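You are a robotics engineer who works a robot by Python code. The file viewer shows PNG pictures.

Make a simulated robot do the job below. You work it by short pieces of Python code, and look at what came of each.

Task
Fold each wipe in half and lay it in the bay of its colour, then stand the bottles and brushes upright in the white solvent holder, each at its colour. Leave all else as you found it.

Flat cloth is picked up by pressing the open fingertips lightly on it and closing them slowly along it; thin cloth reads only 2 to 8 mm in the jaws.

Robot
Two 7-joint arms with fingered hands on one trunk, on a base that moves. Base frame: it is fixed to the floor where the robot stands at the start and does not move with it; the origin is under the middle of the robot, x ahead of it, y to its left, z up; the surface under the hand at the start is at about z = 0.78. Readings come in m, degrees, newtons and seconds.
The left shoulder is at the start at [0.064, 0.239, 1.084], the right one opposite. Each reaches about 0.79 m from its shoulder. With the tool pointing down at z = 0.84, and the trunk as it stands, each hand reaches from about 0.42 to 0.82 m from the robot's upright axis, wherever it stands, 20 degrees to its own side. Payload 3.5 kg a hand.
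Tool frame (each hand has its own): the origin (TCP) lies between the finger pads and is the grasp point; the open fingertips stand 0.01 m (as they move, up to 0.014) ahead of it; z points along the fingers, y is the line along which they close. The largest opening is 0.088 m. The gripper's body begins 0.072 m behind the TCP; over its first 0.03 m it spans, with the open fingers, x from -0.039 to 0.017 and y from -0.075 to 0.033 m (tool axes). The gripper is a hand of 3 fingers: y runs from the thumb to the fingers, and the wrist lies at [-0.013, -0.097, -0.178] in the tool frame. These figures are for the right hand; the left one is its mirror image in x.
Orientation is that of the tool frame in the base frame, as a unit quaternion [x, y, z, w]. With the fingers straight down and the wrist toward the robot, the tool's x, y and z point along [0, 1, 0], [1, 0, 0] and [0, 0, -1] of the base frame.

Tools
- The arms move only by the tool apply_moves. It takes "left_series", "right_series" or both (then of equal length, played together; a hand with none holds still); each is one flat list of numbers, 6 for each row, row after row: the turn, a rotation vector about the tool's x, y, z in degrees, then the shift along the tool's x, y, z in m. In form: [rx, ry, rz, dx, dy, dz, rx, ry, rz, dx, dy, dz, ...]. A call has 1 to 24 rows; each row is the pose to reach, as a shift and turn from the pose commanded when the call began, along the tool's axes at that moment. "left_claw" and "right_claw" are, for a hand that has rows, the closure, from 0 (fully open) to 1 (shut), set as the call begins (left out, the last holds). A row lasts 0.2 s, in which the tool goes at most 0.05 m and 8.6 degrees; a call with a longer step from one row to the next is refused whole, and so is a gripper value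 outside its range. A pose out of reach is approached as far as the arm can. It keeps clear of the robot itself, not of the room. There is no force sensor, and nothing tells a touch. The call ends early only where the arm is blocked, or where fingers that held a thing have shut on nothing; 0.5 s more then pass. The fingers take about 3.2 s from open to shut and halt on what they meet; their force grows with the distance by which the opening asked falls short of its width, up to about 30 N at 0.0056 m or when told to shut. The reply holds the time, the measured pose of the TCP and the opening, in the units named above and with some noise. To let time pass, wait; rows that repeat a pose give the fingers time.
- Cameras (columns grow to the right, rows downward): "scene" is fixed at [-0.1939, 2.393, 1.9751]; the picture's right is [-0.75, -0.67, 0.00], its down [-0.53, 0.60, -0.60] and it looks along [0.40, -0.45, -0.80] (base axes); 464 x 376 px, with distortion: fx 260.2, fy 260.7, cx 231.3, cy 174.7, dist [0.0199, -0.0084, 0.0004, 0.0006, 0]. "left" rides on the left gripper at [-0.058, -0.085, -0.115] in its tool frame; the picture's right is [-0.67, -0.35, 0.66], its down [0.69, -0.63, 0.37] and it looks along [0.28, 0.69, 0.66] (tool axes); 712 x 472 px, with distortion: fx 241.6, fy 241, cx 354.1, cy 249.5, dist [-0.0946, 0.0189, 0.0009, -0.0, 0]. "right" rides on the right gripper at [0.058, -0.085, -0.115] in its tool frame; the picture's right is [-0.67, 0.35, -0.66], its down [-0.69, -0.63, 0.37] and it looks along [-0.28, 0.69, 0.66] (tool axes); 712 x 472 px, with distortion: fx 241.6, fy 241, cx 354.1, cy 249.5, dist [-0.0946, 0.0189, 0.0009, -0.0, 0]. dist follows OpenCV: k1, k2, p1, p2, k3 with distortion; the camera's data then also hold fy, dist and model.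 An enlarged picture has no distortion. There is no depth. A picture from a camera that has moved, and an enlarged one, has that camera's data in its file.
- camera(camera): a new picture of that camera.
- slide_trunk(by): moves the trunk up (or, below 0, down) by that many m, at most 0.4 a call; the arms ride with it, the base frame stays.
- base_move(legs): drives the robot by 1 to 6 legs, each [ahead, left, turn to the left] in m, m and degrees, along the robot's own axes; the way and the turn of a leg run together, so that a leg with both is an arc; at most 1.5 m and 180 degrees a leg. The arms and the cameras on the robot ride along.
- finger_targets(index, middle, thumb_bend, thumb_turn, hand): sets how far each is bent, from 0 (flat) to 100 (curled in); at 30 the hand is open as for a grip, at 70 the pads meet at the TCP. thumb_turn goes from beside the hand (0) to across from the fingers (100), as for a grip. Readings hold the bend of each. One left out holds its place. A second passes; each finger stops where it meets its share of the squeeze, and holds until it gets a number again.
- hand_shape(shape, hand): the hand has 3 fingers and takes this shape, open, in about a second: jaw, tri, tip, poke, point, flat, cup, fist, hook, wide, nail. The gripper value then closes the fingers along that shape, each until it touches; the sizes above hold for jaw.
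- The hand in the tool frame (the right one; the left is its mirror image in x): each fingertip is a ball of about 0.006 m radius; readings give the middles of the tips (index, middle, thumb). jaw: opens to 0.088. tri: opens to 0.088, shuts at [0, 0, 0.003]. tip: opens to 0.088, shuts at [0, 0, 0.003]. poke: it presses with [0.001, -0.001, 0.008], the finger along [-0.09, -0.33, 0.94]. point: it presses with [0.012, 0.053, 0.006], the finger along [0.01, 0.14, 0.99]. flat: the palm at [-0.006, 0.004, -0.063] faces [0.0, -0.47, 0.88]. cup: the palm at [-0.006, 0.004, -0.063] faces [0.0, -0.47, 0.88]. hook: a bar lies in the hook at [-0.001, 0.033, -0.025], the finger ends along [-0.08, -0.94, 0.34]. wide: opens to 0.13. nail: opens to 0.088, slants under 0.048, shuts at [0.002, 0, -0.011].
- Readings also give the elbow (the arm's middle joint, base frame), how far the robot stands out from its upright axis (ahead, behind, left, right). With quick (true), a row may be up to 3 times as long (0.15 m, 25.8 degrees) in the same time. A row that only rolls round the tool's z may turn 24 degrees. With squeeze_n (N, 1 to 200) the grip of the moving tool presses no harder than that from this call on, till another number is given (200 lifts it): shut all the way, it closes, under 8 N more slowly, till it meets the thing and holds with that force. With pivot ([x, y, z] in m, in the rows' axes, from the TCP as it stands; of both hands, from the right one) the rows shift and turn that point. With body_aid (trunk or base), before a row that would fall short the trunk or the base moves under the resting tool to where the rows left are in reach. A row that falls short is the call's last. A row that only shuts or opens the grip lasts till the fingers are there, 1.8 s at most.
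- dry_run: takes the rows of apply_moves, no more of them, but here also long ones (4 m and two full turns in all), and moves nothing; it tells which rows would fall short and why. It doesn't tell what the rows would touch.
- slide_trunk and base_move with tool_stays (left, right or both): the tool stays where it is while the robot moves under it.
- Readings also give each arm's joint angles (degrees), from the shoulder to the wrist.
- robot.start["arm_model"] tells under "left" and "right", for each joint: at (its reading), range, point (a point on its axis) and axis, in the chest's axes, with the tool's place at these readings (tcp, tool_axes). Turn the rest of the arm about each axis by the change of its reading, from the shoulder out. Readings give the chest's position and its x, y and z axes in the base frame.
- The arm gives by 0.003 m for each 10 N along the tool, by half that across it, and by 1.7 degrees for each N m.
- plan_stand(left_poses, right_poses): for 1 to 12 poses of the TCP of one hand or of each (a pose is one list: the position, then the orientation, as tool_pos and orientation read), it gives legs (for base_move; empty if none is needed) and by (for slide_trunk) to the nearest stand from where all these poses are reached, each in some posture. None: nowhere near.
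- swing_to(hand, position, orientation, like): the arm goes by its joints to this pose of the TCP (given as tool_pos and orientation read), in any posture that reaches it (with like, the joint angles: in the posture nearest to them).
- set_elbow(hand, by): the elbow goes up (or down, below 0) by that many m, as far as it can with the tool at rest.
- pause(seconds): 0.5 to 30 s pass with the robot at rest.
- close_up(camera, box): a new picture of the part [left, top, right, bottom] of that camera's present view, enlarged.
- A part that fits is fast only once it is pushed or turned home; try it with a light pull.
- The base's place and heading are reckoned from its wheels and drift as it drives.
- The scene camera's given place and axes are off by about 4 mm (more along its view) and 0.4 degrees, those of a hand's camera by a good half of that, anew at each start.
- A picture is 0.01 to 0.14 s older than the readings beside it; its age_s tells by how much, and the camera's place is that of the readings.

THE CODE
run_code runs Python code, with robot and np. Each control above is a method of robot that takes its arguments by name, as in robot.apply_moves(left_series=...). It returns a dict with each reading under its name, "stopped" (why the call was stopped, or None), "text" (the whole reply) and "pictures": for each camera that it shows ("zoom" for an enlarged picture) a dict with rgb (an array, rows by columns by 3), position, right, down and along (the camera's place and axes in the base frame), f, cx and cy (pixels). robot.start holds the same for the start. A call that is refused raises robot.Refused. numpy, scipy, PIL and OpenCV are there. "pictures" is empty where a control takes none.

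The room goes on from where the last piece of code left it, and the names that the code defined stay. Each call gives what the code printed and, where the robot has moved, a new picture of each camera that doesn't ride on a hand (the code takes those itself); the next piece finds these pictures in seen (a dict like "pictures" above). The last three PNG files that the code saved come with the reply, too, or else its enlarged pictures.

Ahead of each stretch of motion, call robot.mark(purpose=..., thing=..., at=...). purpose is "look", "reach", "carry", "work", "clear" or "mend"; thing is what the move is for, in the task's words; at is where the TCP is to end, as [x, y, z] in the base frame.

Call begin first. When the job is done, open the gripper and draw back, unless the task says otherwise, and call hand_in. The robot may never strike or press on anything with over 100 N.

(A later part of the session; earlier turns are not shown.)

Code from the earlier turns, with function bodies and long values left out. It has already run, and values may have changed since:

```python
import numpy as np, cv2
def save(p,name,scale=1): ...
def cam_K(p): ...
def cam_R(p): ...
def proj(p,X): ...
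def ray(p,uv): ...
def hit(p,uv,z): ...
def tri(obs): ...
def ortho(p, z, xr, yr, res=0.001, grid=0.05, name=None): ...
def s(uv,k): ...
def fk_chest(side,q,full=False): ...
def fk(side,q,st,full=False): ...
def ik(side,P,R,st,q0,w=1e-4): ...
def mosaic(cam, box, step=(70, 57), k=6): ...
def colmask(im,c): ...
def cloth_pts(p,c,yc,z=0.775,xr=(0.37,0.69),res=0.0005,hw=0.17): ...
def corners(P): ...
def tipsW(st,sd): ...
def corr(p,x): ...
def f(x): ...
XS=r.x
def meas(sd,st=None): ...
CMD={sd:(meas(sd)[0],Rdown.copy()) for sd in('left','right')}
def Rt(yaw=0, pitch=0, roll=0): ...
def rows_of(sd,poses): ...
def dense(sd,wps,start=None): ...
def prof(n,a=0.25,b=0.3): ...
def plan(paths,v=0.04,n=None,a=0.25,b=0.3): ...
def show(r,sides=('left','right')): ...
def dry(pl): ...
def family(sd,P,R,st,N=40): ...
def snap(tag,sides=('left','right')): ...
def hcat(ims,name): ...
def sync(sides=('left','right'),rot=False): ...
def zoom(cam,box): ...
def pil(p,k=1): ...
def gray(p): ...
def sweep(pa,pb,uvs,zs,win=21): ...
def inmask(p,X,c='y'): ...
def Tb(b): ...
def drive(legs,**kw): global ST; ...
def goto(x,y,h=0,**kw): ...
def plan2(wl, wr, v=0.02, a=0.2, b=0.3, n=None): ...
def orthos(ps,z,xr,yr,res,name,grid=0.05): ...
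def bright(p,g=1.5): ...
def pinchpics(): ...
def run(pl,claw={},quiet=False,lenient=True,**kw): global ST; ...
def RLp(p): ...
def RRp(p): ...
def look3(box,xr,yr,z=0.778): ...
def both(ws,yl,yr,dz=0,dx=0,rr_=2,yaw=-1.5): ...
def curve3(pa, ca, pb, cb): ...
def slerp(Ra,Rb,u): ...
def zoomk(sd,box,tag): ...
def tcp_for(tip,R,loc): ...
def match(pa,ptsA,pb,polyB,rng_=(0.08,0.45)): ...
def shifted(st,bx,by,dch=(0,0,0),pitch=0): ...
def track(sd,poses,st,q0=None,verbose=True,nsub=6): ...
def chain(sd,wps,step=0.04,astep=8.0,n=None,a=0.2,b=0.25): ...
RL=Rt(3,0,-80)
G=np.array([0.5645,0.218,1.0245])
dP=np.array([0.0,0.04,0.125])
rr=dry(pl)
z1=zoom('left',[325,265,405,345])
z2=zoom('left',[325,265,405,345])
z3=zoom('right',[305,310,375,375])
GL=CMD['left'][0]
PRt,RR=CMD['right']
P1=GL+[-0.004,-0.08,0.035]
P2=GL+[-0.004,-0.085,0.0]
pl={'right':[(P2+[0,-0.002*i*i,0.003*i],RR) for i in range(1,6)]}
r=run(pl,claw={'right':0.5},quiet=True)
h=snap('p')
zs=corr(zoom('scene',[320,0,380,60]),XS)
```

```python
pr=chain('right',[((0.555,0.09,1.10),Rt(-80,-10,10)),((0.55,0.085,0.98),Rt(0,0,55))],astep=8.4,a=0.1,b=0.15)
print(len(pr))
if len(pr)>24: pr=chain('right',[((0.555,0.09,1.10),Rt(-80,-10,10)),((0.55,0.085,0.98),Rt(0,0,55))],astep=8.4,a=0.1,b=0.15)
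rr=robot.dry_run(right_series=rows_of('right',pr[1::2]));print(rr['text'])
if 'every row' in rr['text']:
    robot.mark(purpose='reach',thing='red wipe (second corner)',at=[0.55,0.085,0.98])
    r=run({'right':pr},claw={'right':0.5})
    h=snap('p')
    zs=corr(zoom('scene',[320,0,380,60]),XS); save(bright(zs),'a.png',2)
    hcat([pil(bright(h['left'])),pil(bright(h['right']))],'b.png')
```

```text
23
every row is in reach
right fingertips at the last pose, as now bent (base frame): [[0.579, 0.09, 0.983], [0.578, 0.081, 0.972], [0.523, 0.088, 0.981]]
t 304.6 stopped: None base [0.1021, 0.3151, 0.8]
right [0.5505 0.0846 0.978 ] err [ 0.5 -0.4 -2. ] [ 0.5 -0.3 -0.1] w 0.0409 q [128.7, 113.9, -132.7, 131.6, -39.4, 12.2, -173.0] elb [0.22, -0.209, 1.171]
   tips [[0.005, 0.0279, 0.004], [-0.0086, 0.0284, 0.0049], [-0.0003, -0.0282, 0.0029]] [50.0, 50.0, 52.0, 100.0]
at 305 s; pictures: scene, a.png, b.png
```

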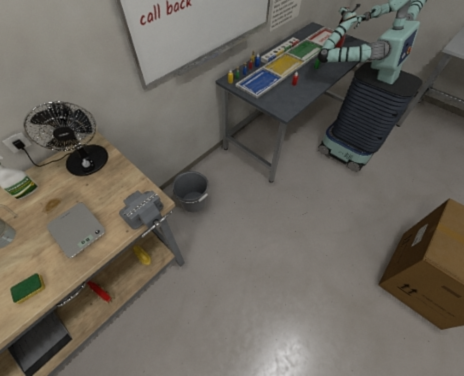

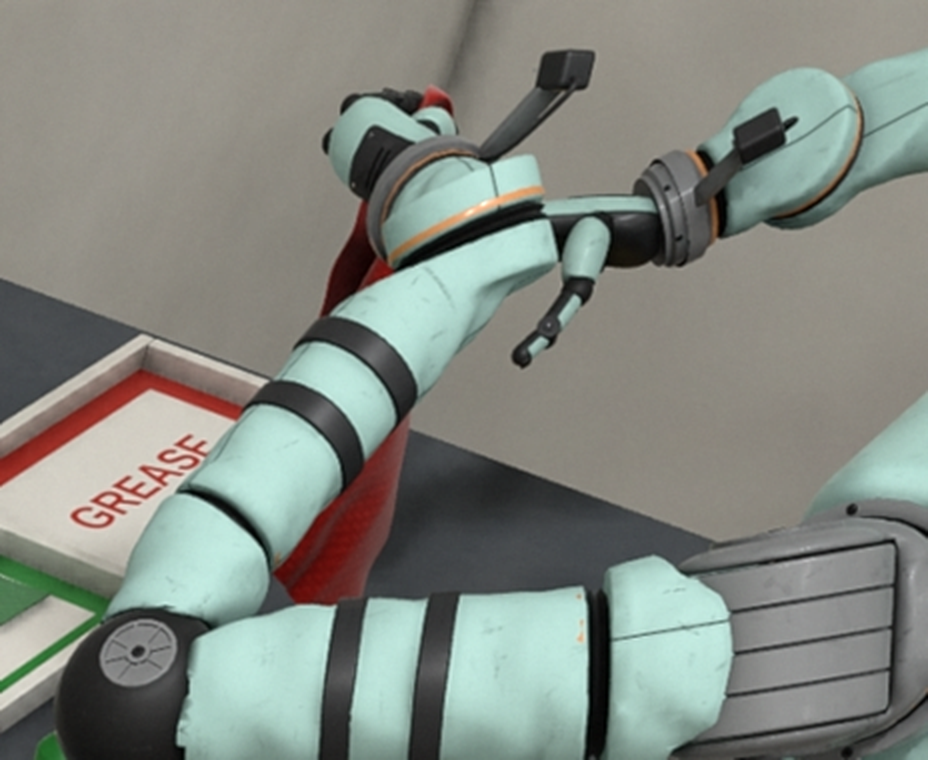

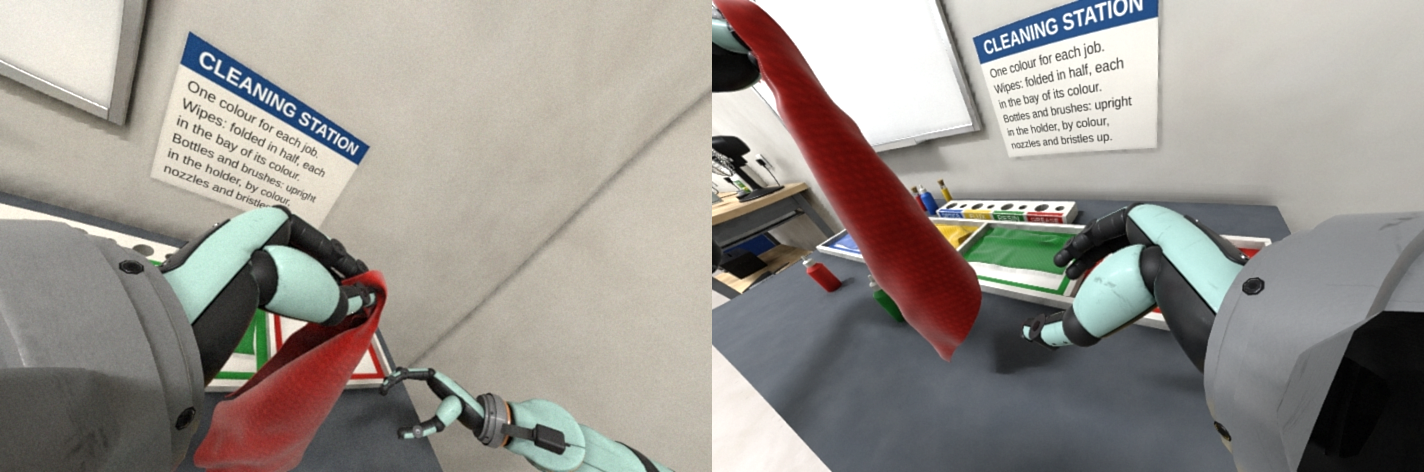

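```python
PLt=np.array([0.565,0.29,1.14])
pl={'left':chain('left',[(PLt,Rt(0,0,-3))],astep=8.0)}
rr=dry(pl)
if 'every row' in rr['text']:
    robot.mark(purpose='mend',thing='red wipe (let it hang open)',at=PLt.tolist())
    r=run(pl)
    h=snap('p')
    zs=corr(zoom('scene',[320,0,380,60]),XS); save(bright(zs),'a.png',2)
    hcat([pil(bright(h['left'])),pil(bright(h['right']))],'b.png')
```

```text
every row is in reach
left fingertips at the last pose, as now bent (base frame): [[0.57, 0.285, 1.135], [0.563, 0.3, 1.137], [0.564, 0.291, 1.138]]
t 307.4 stopped: None base [0.1021, 0.3151, 0.8]
left [0.565  0.2906 1.1392] err [ 0.   0.6 -0.8] [ 0.2 -0.1  0. ] w 0.0 q [125.5, 41.4, -63.8, 102.4, 125.2, -122.1, 130.6] elb [0.459, 0.594, 1.251]
   tips [[-0.0058, 0.0058, 0.0035], [0.009, -0.0021, 0.001], [-0.0016, 0.0002, 0.0012]] [68.0, 73.0, 74.0, 100.0]
at 308 s; pictures: scene, a.png, b.png
```

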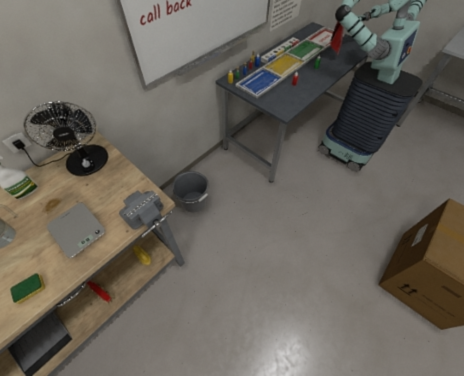

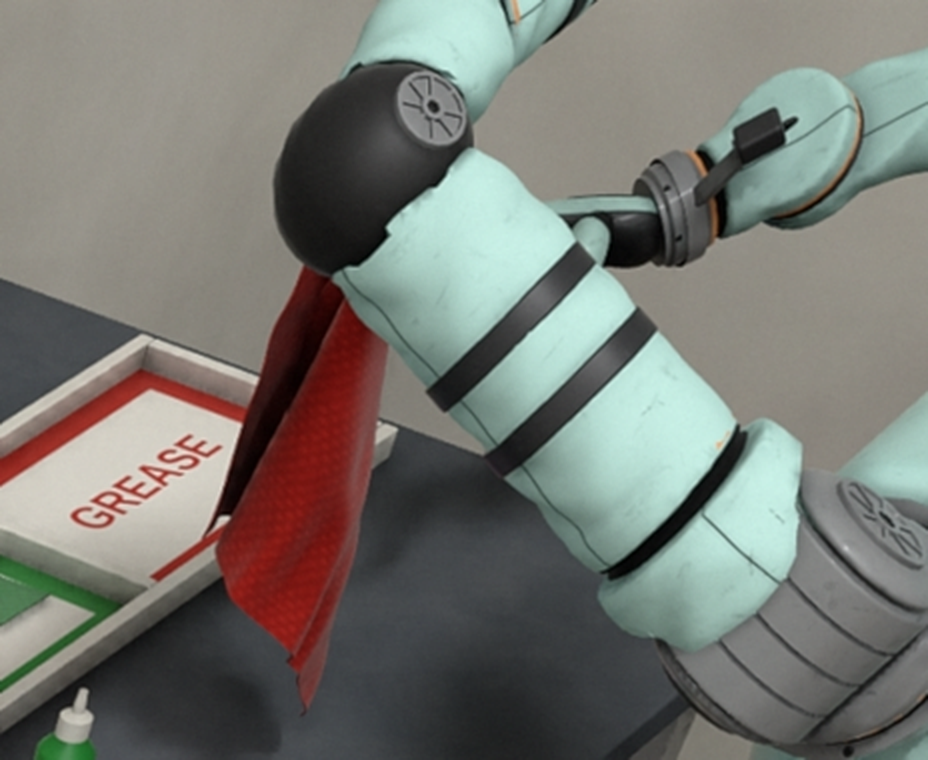

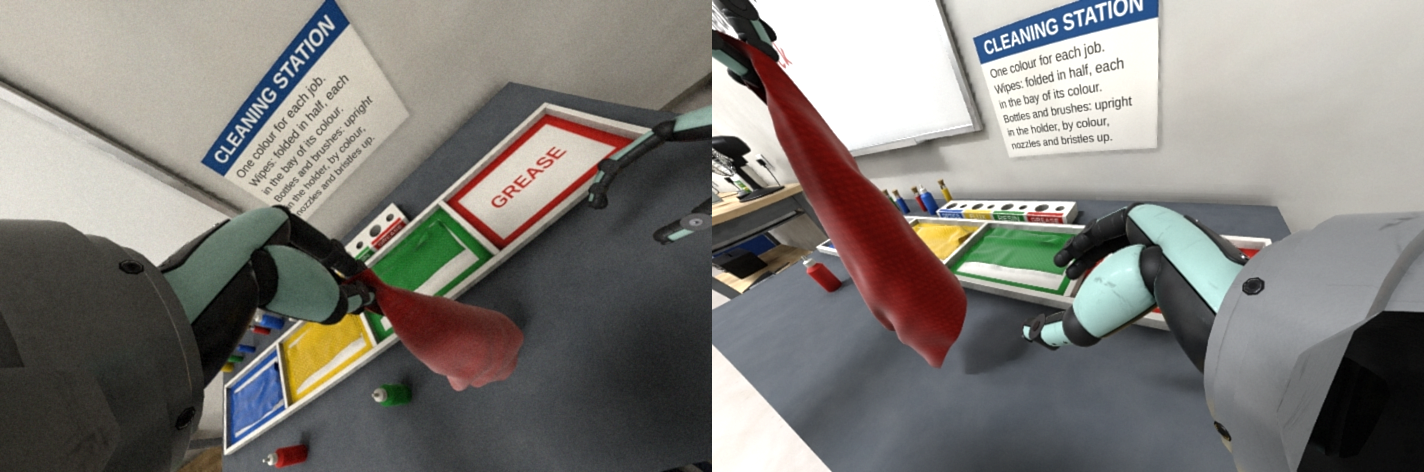

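```python
zs=corr(zoom('scene',[328,20,352,58]),XS); save(bright(zs,2.0),'a.png',2)
zl=zoom('left',[360,255,540,405]); zr=zoom('right',[110,200,280,380])
hcat([pil(bright(zl,1.8)),pil(bright(zr,2.0))],'b.png')
zs2=corr(zoom('scene',[330,36,342,48]),XS); save(bright(zs2,2.5),'c.png',2)
```

```text
at 311 s; pictures: a.png, b.png, c.png
```

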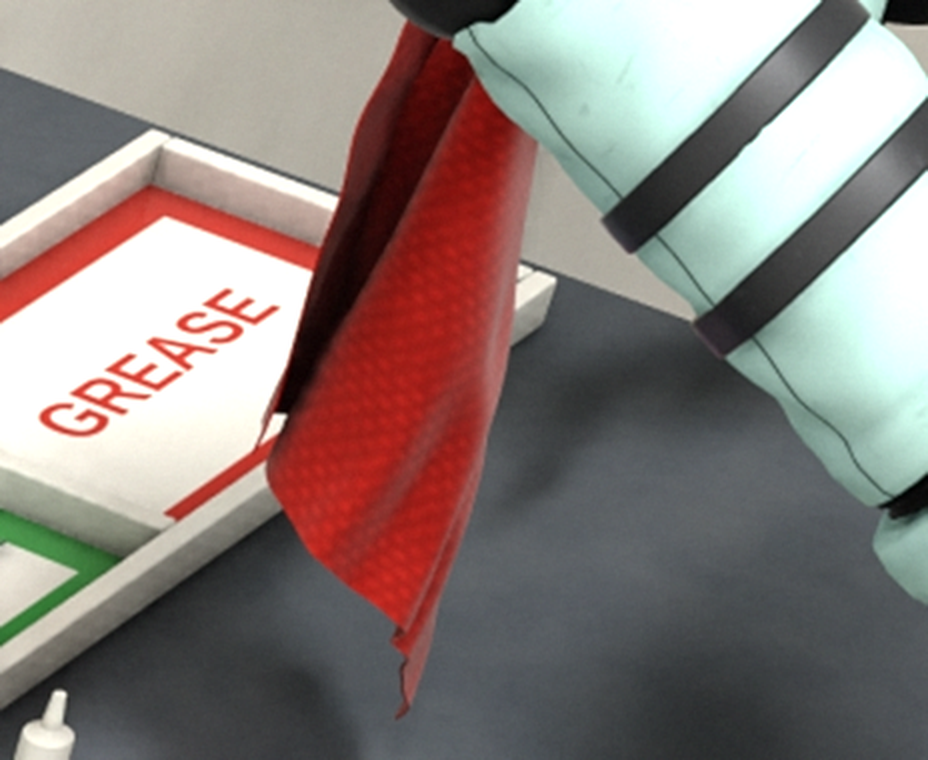

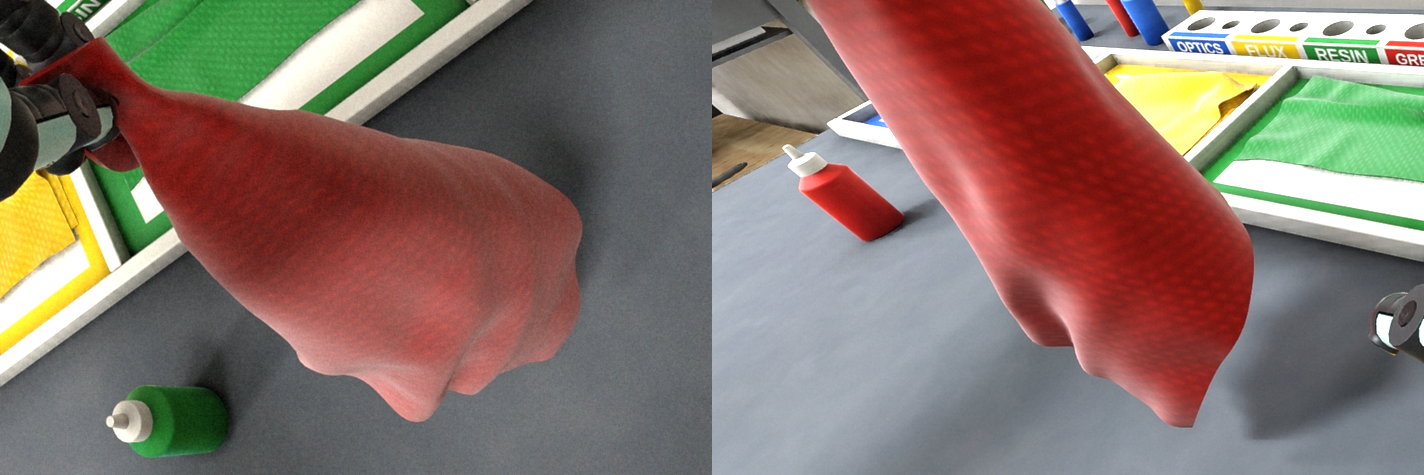

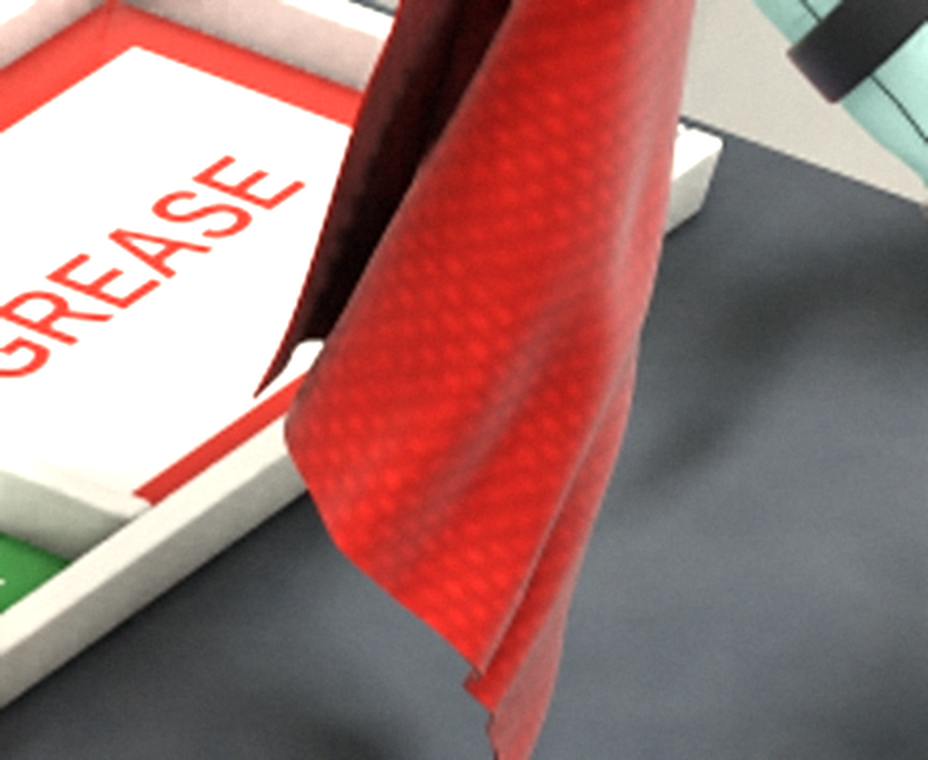

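```python
for P,ro in (((0.57,0.34,1.13),50),((0.57,0.36,1.13),45),((0.57,0.38,1.12),40)):
    PLt=np.array(P)
    pl={'left':chain('left',[(PLt,Rt(0,0,ro))],astep=8.0)}
    rr=dry(pl)
    if 'every row' in rr['text']:
        robot.mark(purpose='mend',thing='red wipe (let it hang open)',at=PLt.tolist())
        r=run(pl)
        h=snap('p')
        zs=corr(zoom('scene',[315,0,375,60]),XS); save(bright(zs),'a.png',2)
        hcat([pil(bright(h['left'])),pil(bright(h['right']))],'b.png')
        break
```

```text
every row is in reach
left fingertips at the last pose, as now bent (base frame): [[0.576, 0.34, 1.122], [0.568, 0.347, 1.135], [0.57, 0.341, 1.128]]
t 313.3 stopped: None base [0.1021, 0.3151, 0.8]
left [0.5706 0.3406 1.1287] err [ 0.6  0.6 -1.3] [ 0.  -0.2 -0.3] w 0.0 q [149.2, 25.4, -100.0, 90.6, 144.6, -138.8, 115.2] elb [0.402, 0.486, 1.322]
   tips [[-0.0058, 0.0058, 0.0035], [0.0093, -0.0018, 0.0002], [-0.0016, 0.0002, 0.0012]] [68.0, 73.0, 74.0, 100.0]
at 313 s; pictures: scene, a.png, b.png
```

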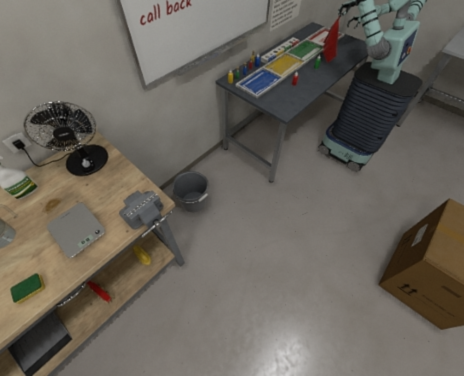

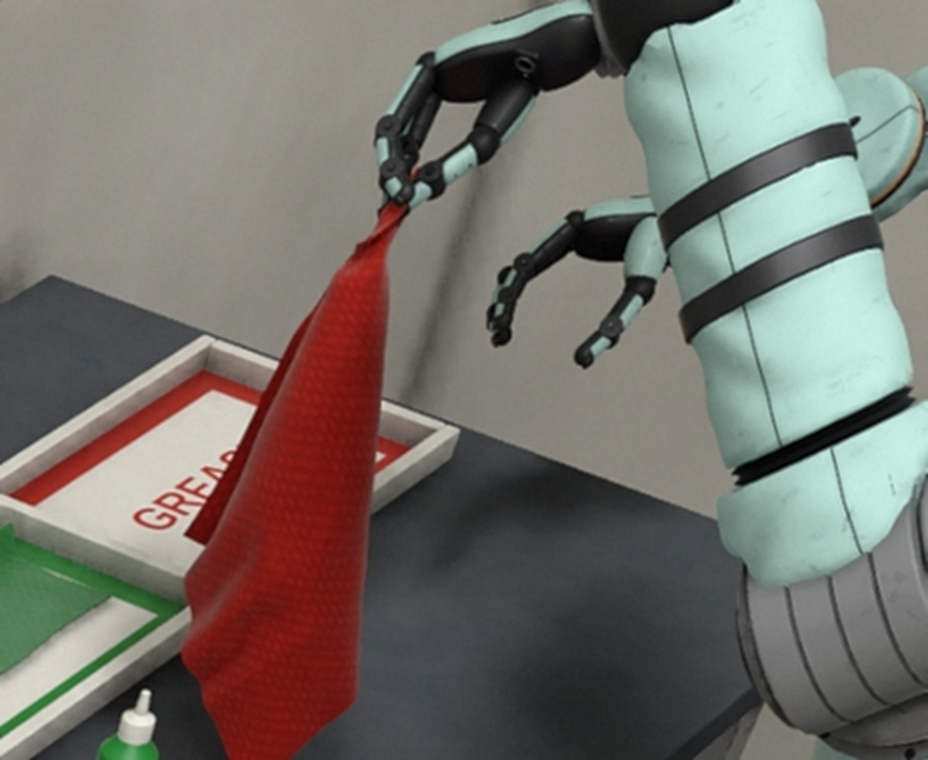

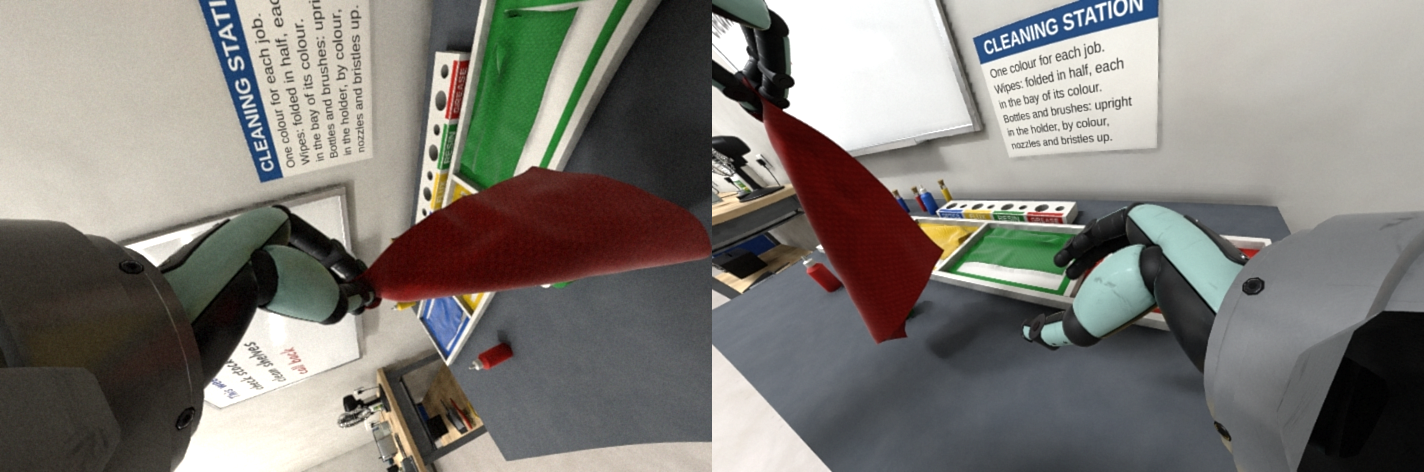

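```python
zs=corr(zoom('scene',[332,8,348,24]),XS); save(bright(zs,2.0),'a.png',2)
zl=zoom('left',[325,230,435,330]); zr=zoom('right',[5,50,115,170])
hcat([pil(bright(zl,2.8)),pil(bright(zr,2.8))],'b.png')
zl2=zoom('left',[440,140,640,290]); zr2=zoom('right',[140,170,280,350]); zs2=corr(zoom('scene',[320,30,344,54]),XS)
hcat([pil(bright(zl2,2.2)),pil(bright(zr2,2.2)),pil(bright(zs2,2.2))],'c.png')
```

```text
at 317 s; pictures: a.png, b.png, c.png
```

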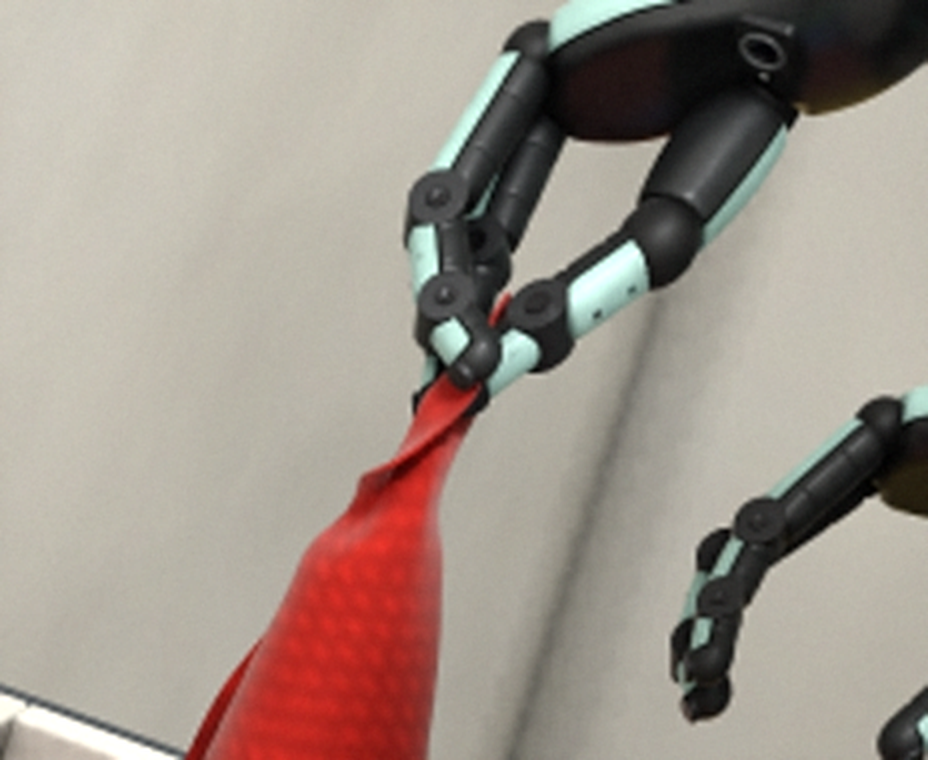

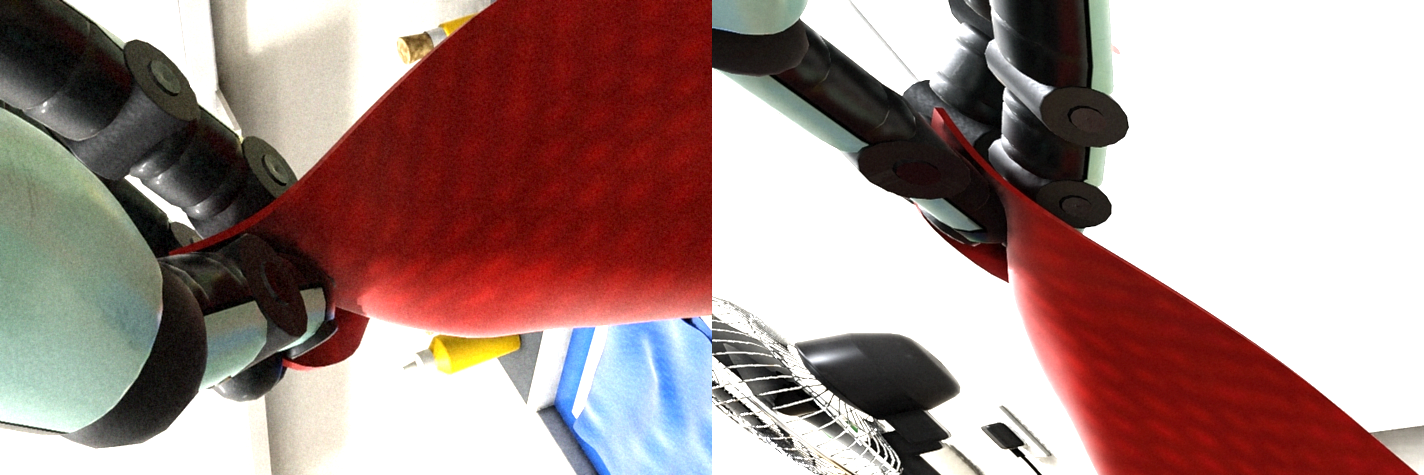

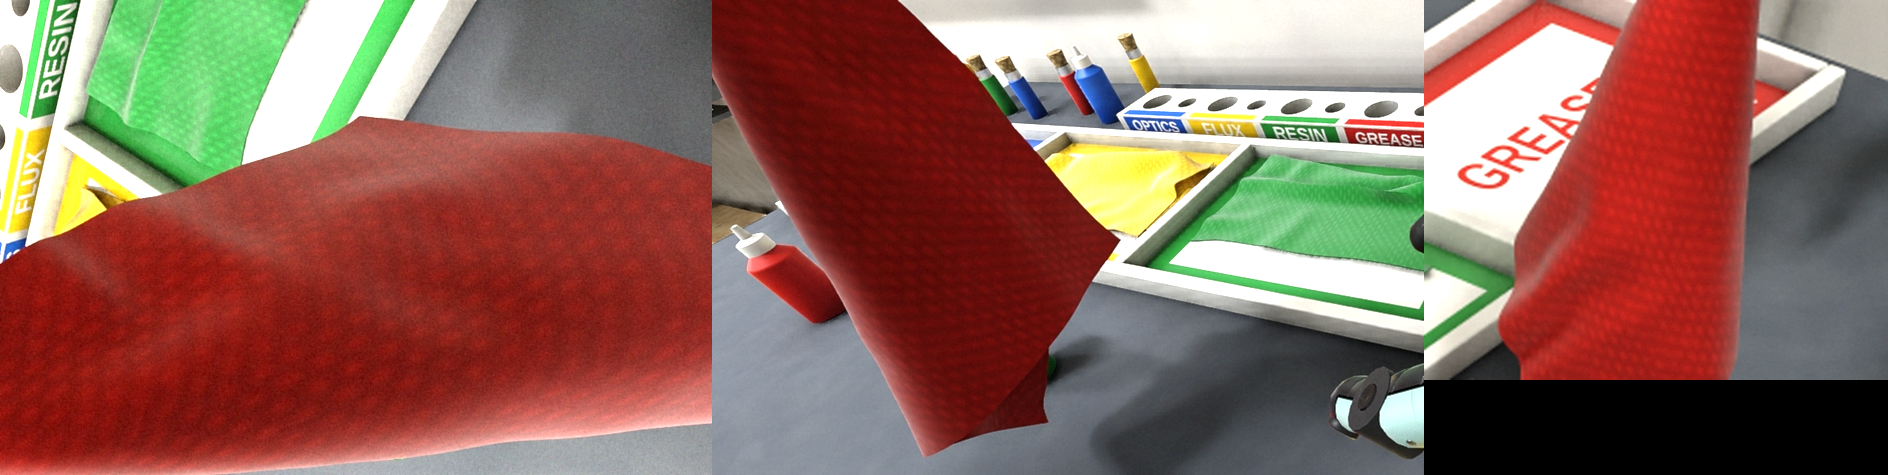

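```python
r=robot.pause(seconds=1.5); ST=r
zl2=zoom('left',[440,120,640,290]); zr2=zoom('right',[140,170,300,350])
r=robot.pause(seconds=0.6); ST=r
zl3=zoom('left',[440,120,640,290]); zr3=zoom('right',[140,170,300,350])
hcat([pil(bright(zl2,2.2)),pil(bright(zr2,2.2))],'b.png');hcat([pil(bright(zl3,2.2)),pil(bright(zr3,2.2))],'c.png')
```

```text
at 322 s; pictures: scene, b.png, c.png
```

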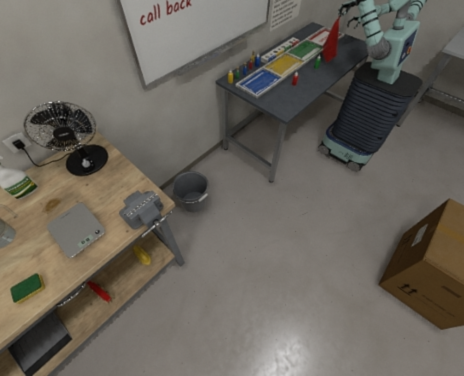

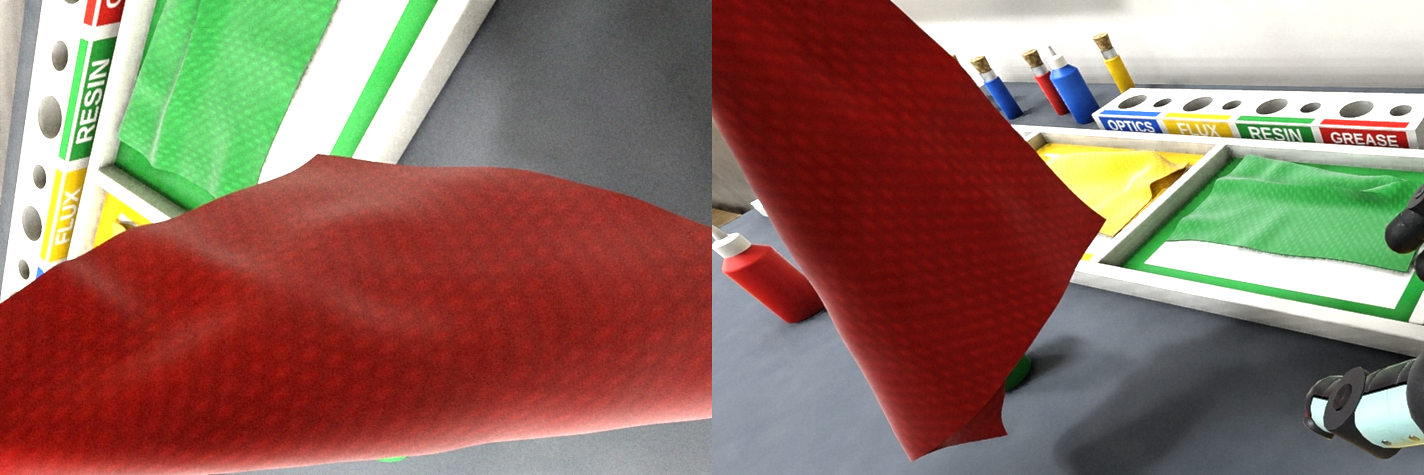

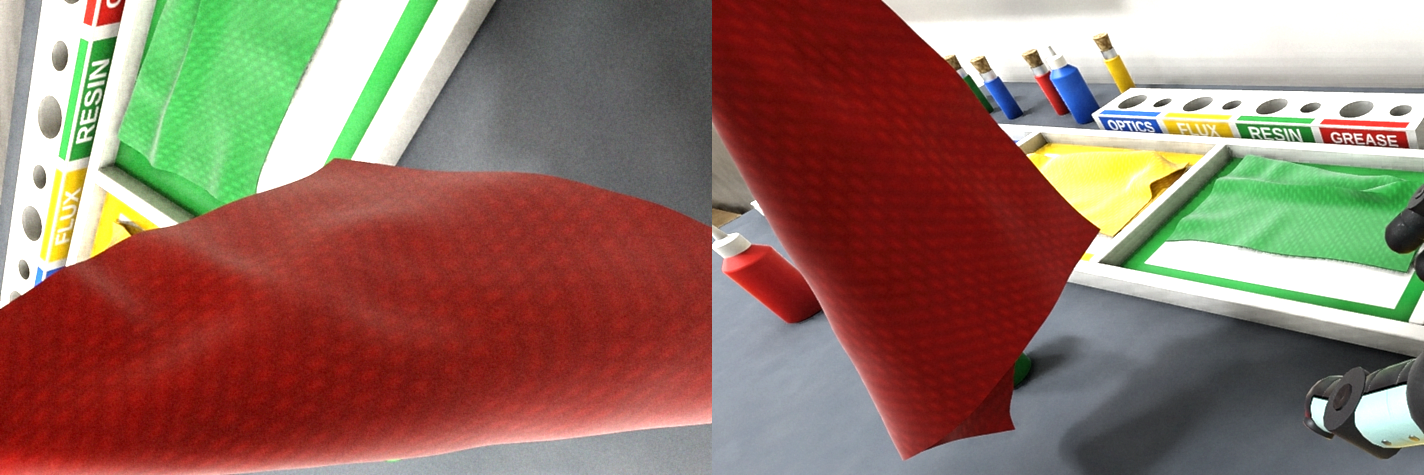

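```python
for a,b,u,v in ((zl2,zr2,(319,154),(1105-712,220)),(zl3,zr3,(334,158),(1100-712,230))):
    print(tri([(a,u),(b,v)]))
print('upper edge');Eu=match(zl3,[(305,175),(270,190),(230,203),(190,219),(130,237)],zr3,np.array([(1100,230),(1065,200),(1035,165),(1005,132),(975,90),(950,62),(885,0)])-[712,0],(0.15,0.4))
print('lower edge');El=match(zl3,[(380,165),(430,170),(490,172),(560,176),(640,194)],zr3,np.array([(1100,230),(1078,262),(1062,295),(1040,328),(1015,362),(985,395),(950,428),(905,459)])-[712,0],(0.15,0.45))
```

```text
(array([0.6434, 0.3363, 0.9016]), [0.001405487411222434, 0.0014054874112225837])
(array([0.6381, 0.3369, 0.8986]), [0.0007791848067158184, 0.0007791848067157])
upper edge
(305, 175) [0.6382 0.342  0.9098] px 0.1 [372. 216.] dist from pinch 0.281
(270, 190) [0.632  0.3394 0.9359] px 0.2 [343. 188.] dist from pinch 0.271
(230, 203) [0.6281 0.3368 0.9605] px 0.2 [315. 157.] dist from pinch 0.265
(190, 219) [0.6257 0.3369 0.981 ] px 0.2 [288. 126.] dist from pinch 0.264
(130, 237) [0.6242 0.3358 1.0087] px 0.1 [252.  78.] dist from pinch 0.264
lower edge
(380, 165) [0.6214 0.3338 0.8963] px 0.1 [372. 253.] dist from pinch 0.272
(430, 170) [0.6066 0.3302 0.8936] px 0.2 [360. 275.] dist from pinch 0.266
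(490, 172) [0.5913 0.325  0.8911] px 0.3 [348. 298.] dist from pinch 0.259
(560, 176) [0.5747 0.3193 0.8909] px 0.1 [331. 323.] dist from pinch 0.252
(640, 194) [0.5572 0.318  0.8878] px 0.2 [309. 353.] dist from pinch 0.251
at 322 s; pictures: none, as the robot has not moved
```

```python
PLt=np.array([0.57,0.325,1.135]); RLt=Rt(-90,0,50)
pll=chain('left',[(PLt,RLt)],astep=7.5,a=0.4,b=0.45)
pl={'left':pll,'right':chain('right',[((0.575,0.175,0.945),Rt(10,0,55))],n=len(pll))}
print(len(pll)); rr=dry(pl)
if 'every row' in rr['text']:
    robot.mark(purpose='reach',thing='red wipe (second corner)',at=[0.575,0.175,0.945])
    r=run(pl,claw={'right':0.4})
    r=robot.pause(seconds=1.0); ST=r
    h=snap('p')
    zs=corr(zoom('scene',[315,0,375,60]),XS); save(bright(zs),'a.png',2)
    hcat([pil(bright(h['left'])),pil(bright(h['right']))],'b.png')
```

```text
19
right hand would fall short: row 4, 5, 6, 7, 8 (row 4: joint 3, 7 at its end (1 is at the shoulder); short by 0.007 m and 1.0 degrees; another posture of the arm reaches the last pose; with body_aid the robot looks for a place from which the rows are in reach)
left fingertips at the last pose, as now bent (base frame): [[0.569, 0.32, 1.127], [0.576, 0.328, 1.141], [0.57, 0.326, 1.133]]
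right fingertips at the last pose, as now bent (base frame): [[0.602, 0.185, 0.946], [0.604, 0.177, 0.934], [0.548, 0.172, 0.942]]
at 323 s; pictures: scene
```

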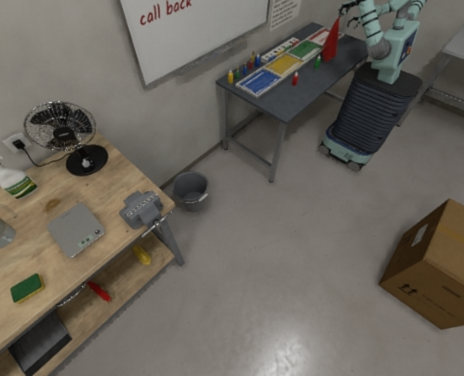

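```python
for ro in (40,55,70):
    print('roll',ro)
    fam=family('right',(0.563,0.265,0.912),Rt(12,0,ro),ST,N=60)
    for q,e in fam: 
        if q[2]<0 and q[0]>20: print('  ',q.round(0),e.round(2))
print('tracks')
for ro in (30,45,55,70):
    track('right',[((0.575,0.175,0.945),Rt(10,0,ro)),((0.563,0.265,0.912),Rt(12,0,ro))],ST,nsub=12)
```

```text
roll 40
   [ 38.  30. -15. 129.  79. -99.  87.] [ 0.35 -0.04  0.85]
   [ 40.  37. -20. 129.  78. -92.  89.] [ 0.36 -0.07  0.87]
   [  45.   48.  -28.  129. -149.   79. -132.] [ 0.37 -0.11  0.92]
   [ 46.  49. -29. 129.  76. -77.  93.] [ 0.38 -0.11  0.92]
   [ 50.  54. -35. 129.  74. -71.  95.] [ 0.38 -0.13  0.95]
   [ 56.  60. -43. 130.  72. -63.  98.] [ 0.39 -0.14  0.99]
   [  58.   62.  -45.  130. -142.   61. -114.] [ 0.39 -0.14  1.  ]
   [ 65.  66. -54. 130.  68. -54. 102.] [ 0.4  -0.15  1.03]
   [  67.   67.  -58.  130. -141.   52. -104.] [ 0.4  -0.15  1.04]
   [  73.   69.  -64.  130. -141.   48.  -99.] [ 0.4  -0.15  1.06]
   [ 74.  70. -66. 130.  63. -47. 107.] [ 0.4  -0.15  1.07]
   [ 74.  70. -66. 130.  63. -47. 107.] [ 0.4  -0.15  1.07]
   [ 75.  70. -67. 130.  63. -46. 108.] [ 0.4  -0.15  1.07]
   [  81.   72.  -75.  131. -143.   42.  -90.] [ 0.41 -0.15  1.09]
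   [ 85.  72. -80. 131.  56. -40. 114.] [ 0.41 -0.14  1.11]
   [ 87.  72. -82. 131.  55. -39. 115.] [ 0.41 -0.14  1.11]
   [  96.   73.  -92.  131. -148.   34.  -76.] [ 0.41 -0.14  1.14]
   [ 97.  73. -94. 131.  48. -33. 123.] [ 0.41 -0.13  1.14]
   [  98.   73.  -95.  131. -150.   33.  -73.] [ 0.42 -0.13  1.14]
   [ 107.   72. -105.  131. -156.   29.  -62.] [ 0.42 -0.12  1.17]
   [ 112.   71. -111.  130. -162.   27.  -53.] [ 0.42 -0.11  1.18]
   [ 113.   70. -112.  130. -163.   27.  -52.] [ 0.42 -0.11  1.19]
   [ 113.   70. -113.  130. -163.   27.  -51.] [ 0.42 -0.11  1.19]
   [ 117.   69. -118.  130.   24.  -25.  150.] [ 0.42 -0.1   1.2 ]
   [ 124.   66. -127.  130.   10.  -24.  166.] [ 0.42 -0.09  1.22]
   [ 126.   65. -129.  130.    6.  -24.  171.] [ 0.43 -0.08  1.23]
   [ 131.   62. -135.  130.  163.   25.   -8.] [ 0.43 -0.06  1.25]
   [ 133.   60. -137.  130.   -9.  -25. -169.] [ 0.43 -0.06  1.25]
   [ 135.   58. -140.  130.  -14.  -26. -162.] [ 0.43 -0.05  1.26]
roll 55
   [  29.   13.   -2.  126.   83. -100.   75.] [0.31 0.02 0.8 ]
   [  32.   33.  -14.  126. -143.   77. -145.] [ 0.32 -0.07  0.85]
   [ 32.  35. -15. 126.  80. -75.  79.] [ 0.33 -0.07  0.85]
   [  38.   49.  -26.  126. -135.   59. -129.] [ 0.34 -0.12  0.9 ]
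   [  38.   50.  -26.  126. -134.   58. -128.] [ 0.34 -0.12  0.91]
   [  44.   58.  -36.  127. -132.   47. -117.] [ 0.36 -0.15  0.95]
   [  49.   63.  -43.  127. -131.   41. -110.] [ 0.36 -0.16  0.98]
   [ 52.  65. -46. 127.  68. -38.  93.] [ 0.37 -0.16  0.99]
   [ 54.  67. -49. 127.  66. -35.  95.] [ 0.37 -0.16  1.  ]
   [  56.   68.  -52.  127. -133.   34. -101.] [ 0.37 -0.16  1.01]
   [  59.   70.  -56.  128. -134.   31.  -97.] [ 0.38 -0.16  1.02]
   [ 60.  70. -57. 128.  61. -31.  99.] [ 0.38 -0.16  1.03]
   [ 64.  71. -62. 128.  57. -28. 103.] [ 0.38 -0.16  1.04]
   [ 71.  73. -71. 128.  49. -23. 112.] [ 0.39 -0.16  1.07]
   [ 74.  74. -75. 128.  44. -21. 117.] [ 0.39 -0.16  1.08]
   [ 77.  74. -78. 128.  40. -20. 121.] [ 0.39 -0.16  1.08]
   [  78.   74.  -79.  128. -151.   20.  -68.] [ 0.39 -0.16  1.08]
   [  84.   75.  -86.  128. -160.   18.  -56.] [ 0.4  -0.15  1.1 ]
   [  85.   75.  -87.  128. -162.   18.  -54.] [ 0.4  -0.15  1.11]
   [  85.   75.  -88.  128. -163.   17.  -53.] [ 0.4  -0.15  1.11]
   [  85.   75.  -88.  128. -163.   17.  -52.] [ 0.4  -0.15  1.11]
   [  99.   74. -104.  128.   -4.  -16.  169.] [ 0.41 -0.14  1.14]
   [ 103.   73. -109.  128.  158.   17.   -9.] [ 0.41 -0.13  1.15]
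   [ 106.   73. -113.  128.  -20.  -18. -171.] [ 0.41 -0.13  1.16]
   [ 106.   73. -113.  128.  -20.  -18. -171.] [ 0.41 -0.13  1.16]
   [ 106.   72. -114.  128.  150.   18.   -0.] [ 0.41 -0.13  1.16]
   [ 108.   72. -116.  128.  -25.  -19. -166.] [ 0.42 -0.12  1.17]
   [ 116.   69. -126.  127.  -36.  -23. -149.] [ 0.42 -0.11  1.19]
   [ 116.   69. -126.  127.  131.   23.   20.] [ 0.42 -0.11  1.19]
   [ 126.   62. -139.  127.  118.   32.   34.] [ 0.43 -0.07  1.23]
   [ 126.   62. -139.  127.  -46.  -32. -129.] [ 0.43 -0.07  1.23]
roll 70
   [  24.   21.   -5.  122. -134.   75. -155.] [ 0.28 -0.02  0.81]
   [ 29.  43. -21. 122.  85. -48.  69.] [ 0.31 -0.11  0.87]
   [ 30.  46. -23. 122.  85. -44.  69.] [ 0.31 -0.12  0.88]
   [ 39.  60. -38. 123.  79. -26.  74.] [ 0.34 -0.16  0.94]
   [  52.   69.  -55.  123. -123.   12.  -96.] [ 0.36 -0.17  1.  ]
   [ 52.  69. -56. 123.  62. -11.  91.] [ 0.36 -0.17  1.  ]
   [ 54.  69. -58. 123.  58. -10.  95.] [ 0.36 -0.17  1.01]
   [  56.   70.  -61.  124. -135.    8.  -81.] [ 0.37 -0.17  1.02]
   [ 58.  71. -63. 124.  41.  -7. 111.] [ 0.37 -0.17  1.02]
   [  61.   72.  -67.  124. -163.    6.  -50.] [ 0.37 -0.17  1.03]
   [  61.   72.  -67.  124. -163.    6.  -50.] [ 0.37 -0.17  1.03]
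   [ 63.  72. -70. 124.   3.  -5. 150.] [ 0.38 -0.17  1.04]
   [ 65.  73. -71. 124.  -6.  -6. 160.] [ 0.38 -0.17  1.04]
   [ 65.  73. -73. 124. -13.  -6. 167.] [ 0.38 -0.17  1.05]
   [ 66.  73. -73. 124. -17.  -6. 171.] [ 0.38 -0.17  1.05]
   [ 66.  73. -73. 124. -17.  -6. 171.] [ 0.38 -0.17  1.05]
   [ 66.  73. -73. 124. -17.  -6. 171.] [ 0.38 -0.17  1.05]
   [ 69.  73. -77. 124. 144.   7.   5.] [ 0.38 -0.17  1.06]
   [  77.   74.  -86.  124.  -56.  -11. -144.] [ 0.39 -0.16  1.08]
   [  82.   74.  -93.  124.  -62.  -15. -135.] [ 0.4  -0.16  1.09]
   [  94.   73. -108.  124.  102.   23.   45.] [ 0.41 -0.14  1.12]
   [  99.   72. -114.  124.  100.   27.   47.] [ 0.42 -0.13  1.14]
   [ 113.   65. -132.  123.   95.   40.   51.] [ 0.44 -0.1   1.18]
   [ 114.   65. -133.  123.   95.   41.   51.] [ 0.44 -0.1   1.18]
tracks
  right [0.575 0.175 0.945] [ 127.   85. -122.  131. -126.   26.  -93.] e 0.0 0.0 elb [ 0.35 -0.15  1.22]
  right [0.563 0.265 0.912] [ 114.   68. -108.  131. -150.   39.  -72.] e 0.0 0.0 elb [ 0.43 -0.1   1.19]
  right [0.575 0.175 0.945] [ 133.   84. -139.  128.  -38.   -4. -162.] e 0.0 0.0 elb [ 0.35 -0.15  1.23]
  right [0.563 0.265 0.912] [ 129.   62. -136.  129.  -21.  -25. -158.] e 0.0 0.0 elb [ 0.43 -0.07  1.24]
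  right [0.575 0.175 0.945] [  62.   89.  -59.  126.  -87.   17. -129.] e 0.0 0.0012 elb [ 0.32 -0.2   1.1 ]
  right [0.563 0.265 0.912] [  60.   70.  -57.  128. -135.   30.  -96.] e 0.0 0.0 elb [ 0.38 -0.16  1.03]
  right [0.575 0.175 0.945] [  43.   83.  -44.  122.  -43.   15. -171.] e 0.0 0.0038 elb [ 0.31 -0.21  1.05]
  right [0.563 0.265 0.912] [  70.   74.  -78.  124.  -37.   -7. -166.] e 0.0 0.0 elb [ 0.38 -0.16  1.06]
at 323 s; pictures: none, as the robot has not moved
```

```python
pl={'left':pll,'right':chain('right',[((0.56,0.11,0.965),Rt(0,0,38)),((0.572,0.185,0.945),Rt(8,0,32))],n=len(pll))}
rr=dry(pl)
if 'every row' in rr['text']:
    robot.mark(purpose='reach',thing='red wipe (second corner)',at=[0.572,0.185,0.945])
    r=run(pl,claw={'right':0.4})
    r=robot.pause(seconds=1.0); ST=r
    h=snap('p')
    zs=corr(zoom('scene',[315,0,375,60]),XS); save(bright(zs),'a.png',2)
    hcat([pil(bright(h['left'])),pil(bright(h['right']))],'b.png')
```

```text
every row is in reach
left fingertips at the last pose, as now bent (base frame): [[0.569, 0.32, 1.127], [0.576, 0.328, 1.141], [0.57, 0.326, 1.133]]
right fingertips at the last pose, as now bent (base frame): [[0.6, 0.195, 0.943], [0.601, 0.183, 0.936], [0.545, 0.182, 0.941]]
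t 327.3 stopped: None base [0.1021, 0.3151, 0.8]
left [0.5703 0.3252 1.1336] err [ 0.3  0.2 -1.4] [-0.1 -0.1 -0. ] w 0.0 q [92.4, 44.4, -32.7, 126.3, 95.4, -102.2, 18.3] elb [0.48, 0.662, 1.105]
   tips [[-0.0067, 0.0035, 0.0044], [0.0093, -0.0018, 0.0002], [-0.0006, -0.0002, 0.0006]] [70.0, 73.0, 74.0, 100.0]
right [0.5717 0.1848 0.9449] err [-0.3 -0.2 -0.1] [ 0.5 -0.2 -0.3] w 0.0552 q [118.5, 86.8, -112.6, 133.9, -132.0, 29.6, -87.9] elb [0.35, -0.159, 1.205]
   tips [[0.005, 0.0324, 0.0042], [-0.0098, 0.0321, 0.0051], [-0.0001, -0.0331, 0.003]] [46.0, 46.0, 44.0, 100.0]
at 329 s; pictures: scene, a.png, b.png
```

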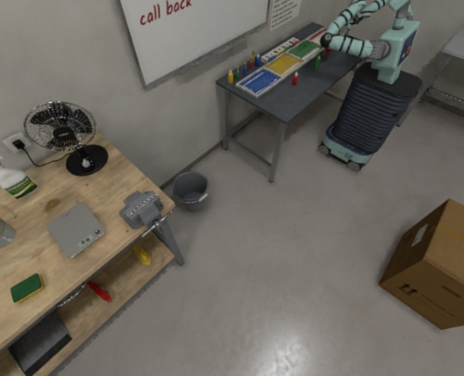

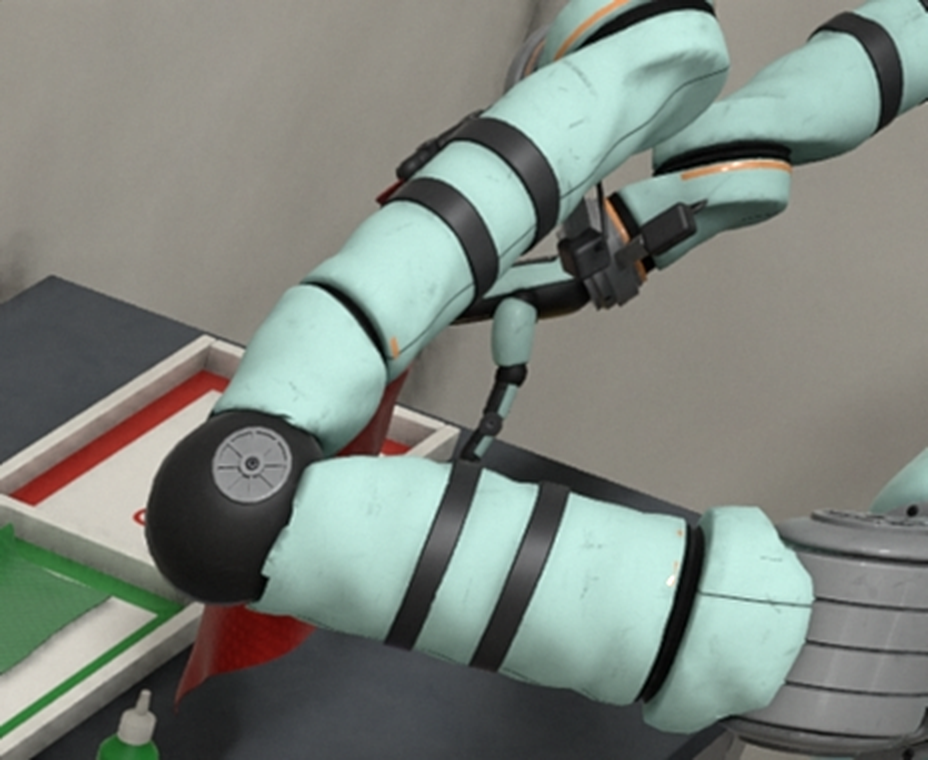

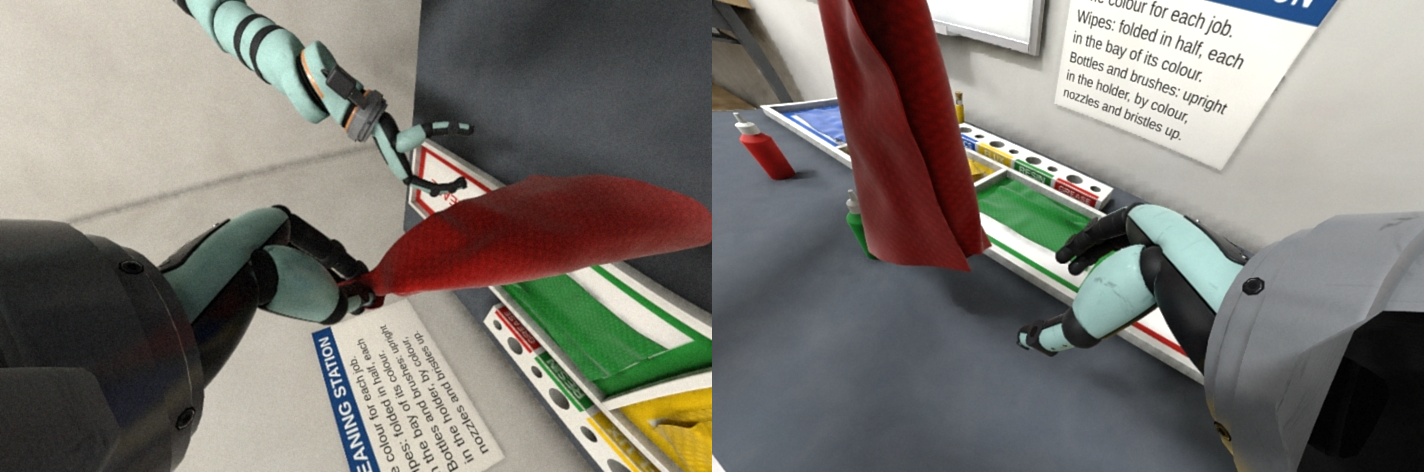

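```python
zl2=zoom('left',[450,130,640,260]); zr2=zoom('right',[140,140,310,300])
r=robot.pause(seconds=0.5); ST=r
zl3=zoom('left',[450,130,640,260]); zr3=zoom('right',[140,140,310,300])
hcat([pil(bright(zl2,2.2)),pil(bright(zr2,2.2))],'b.png');hcat([pil(bright(zl3,2.2)),pil(bright(zr3,2.2))],'c.png')
```

```text
at 329 s; pictures: scene, b.png, c.png
```

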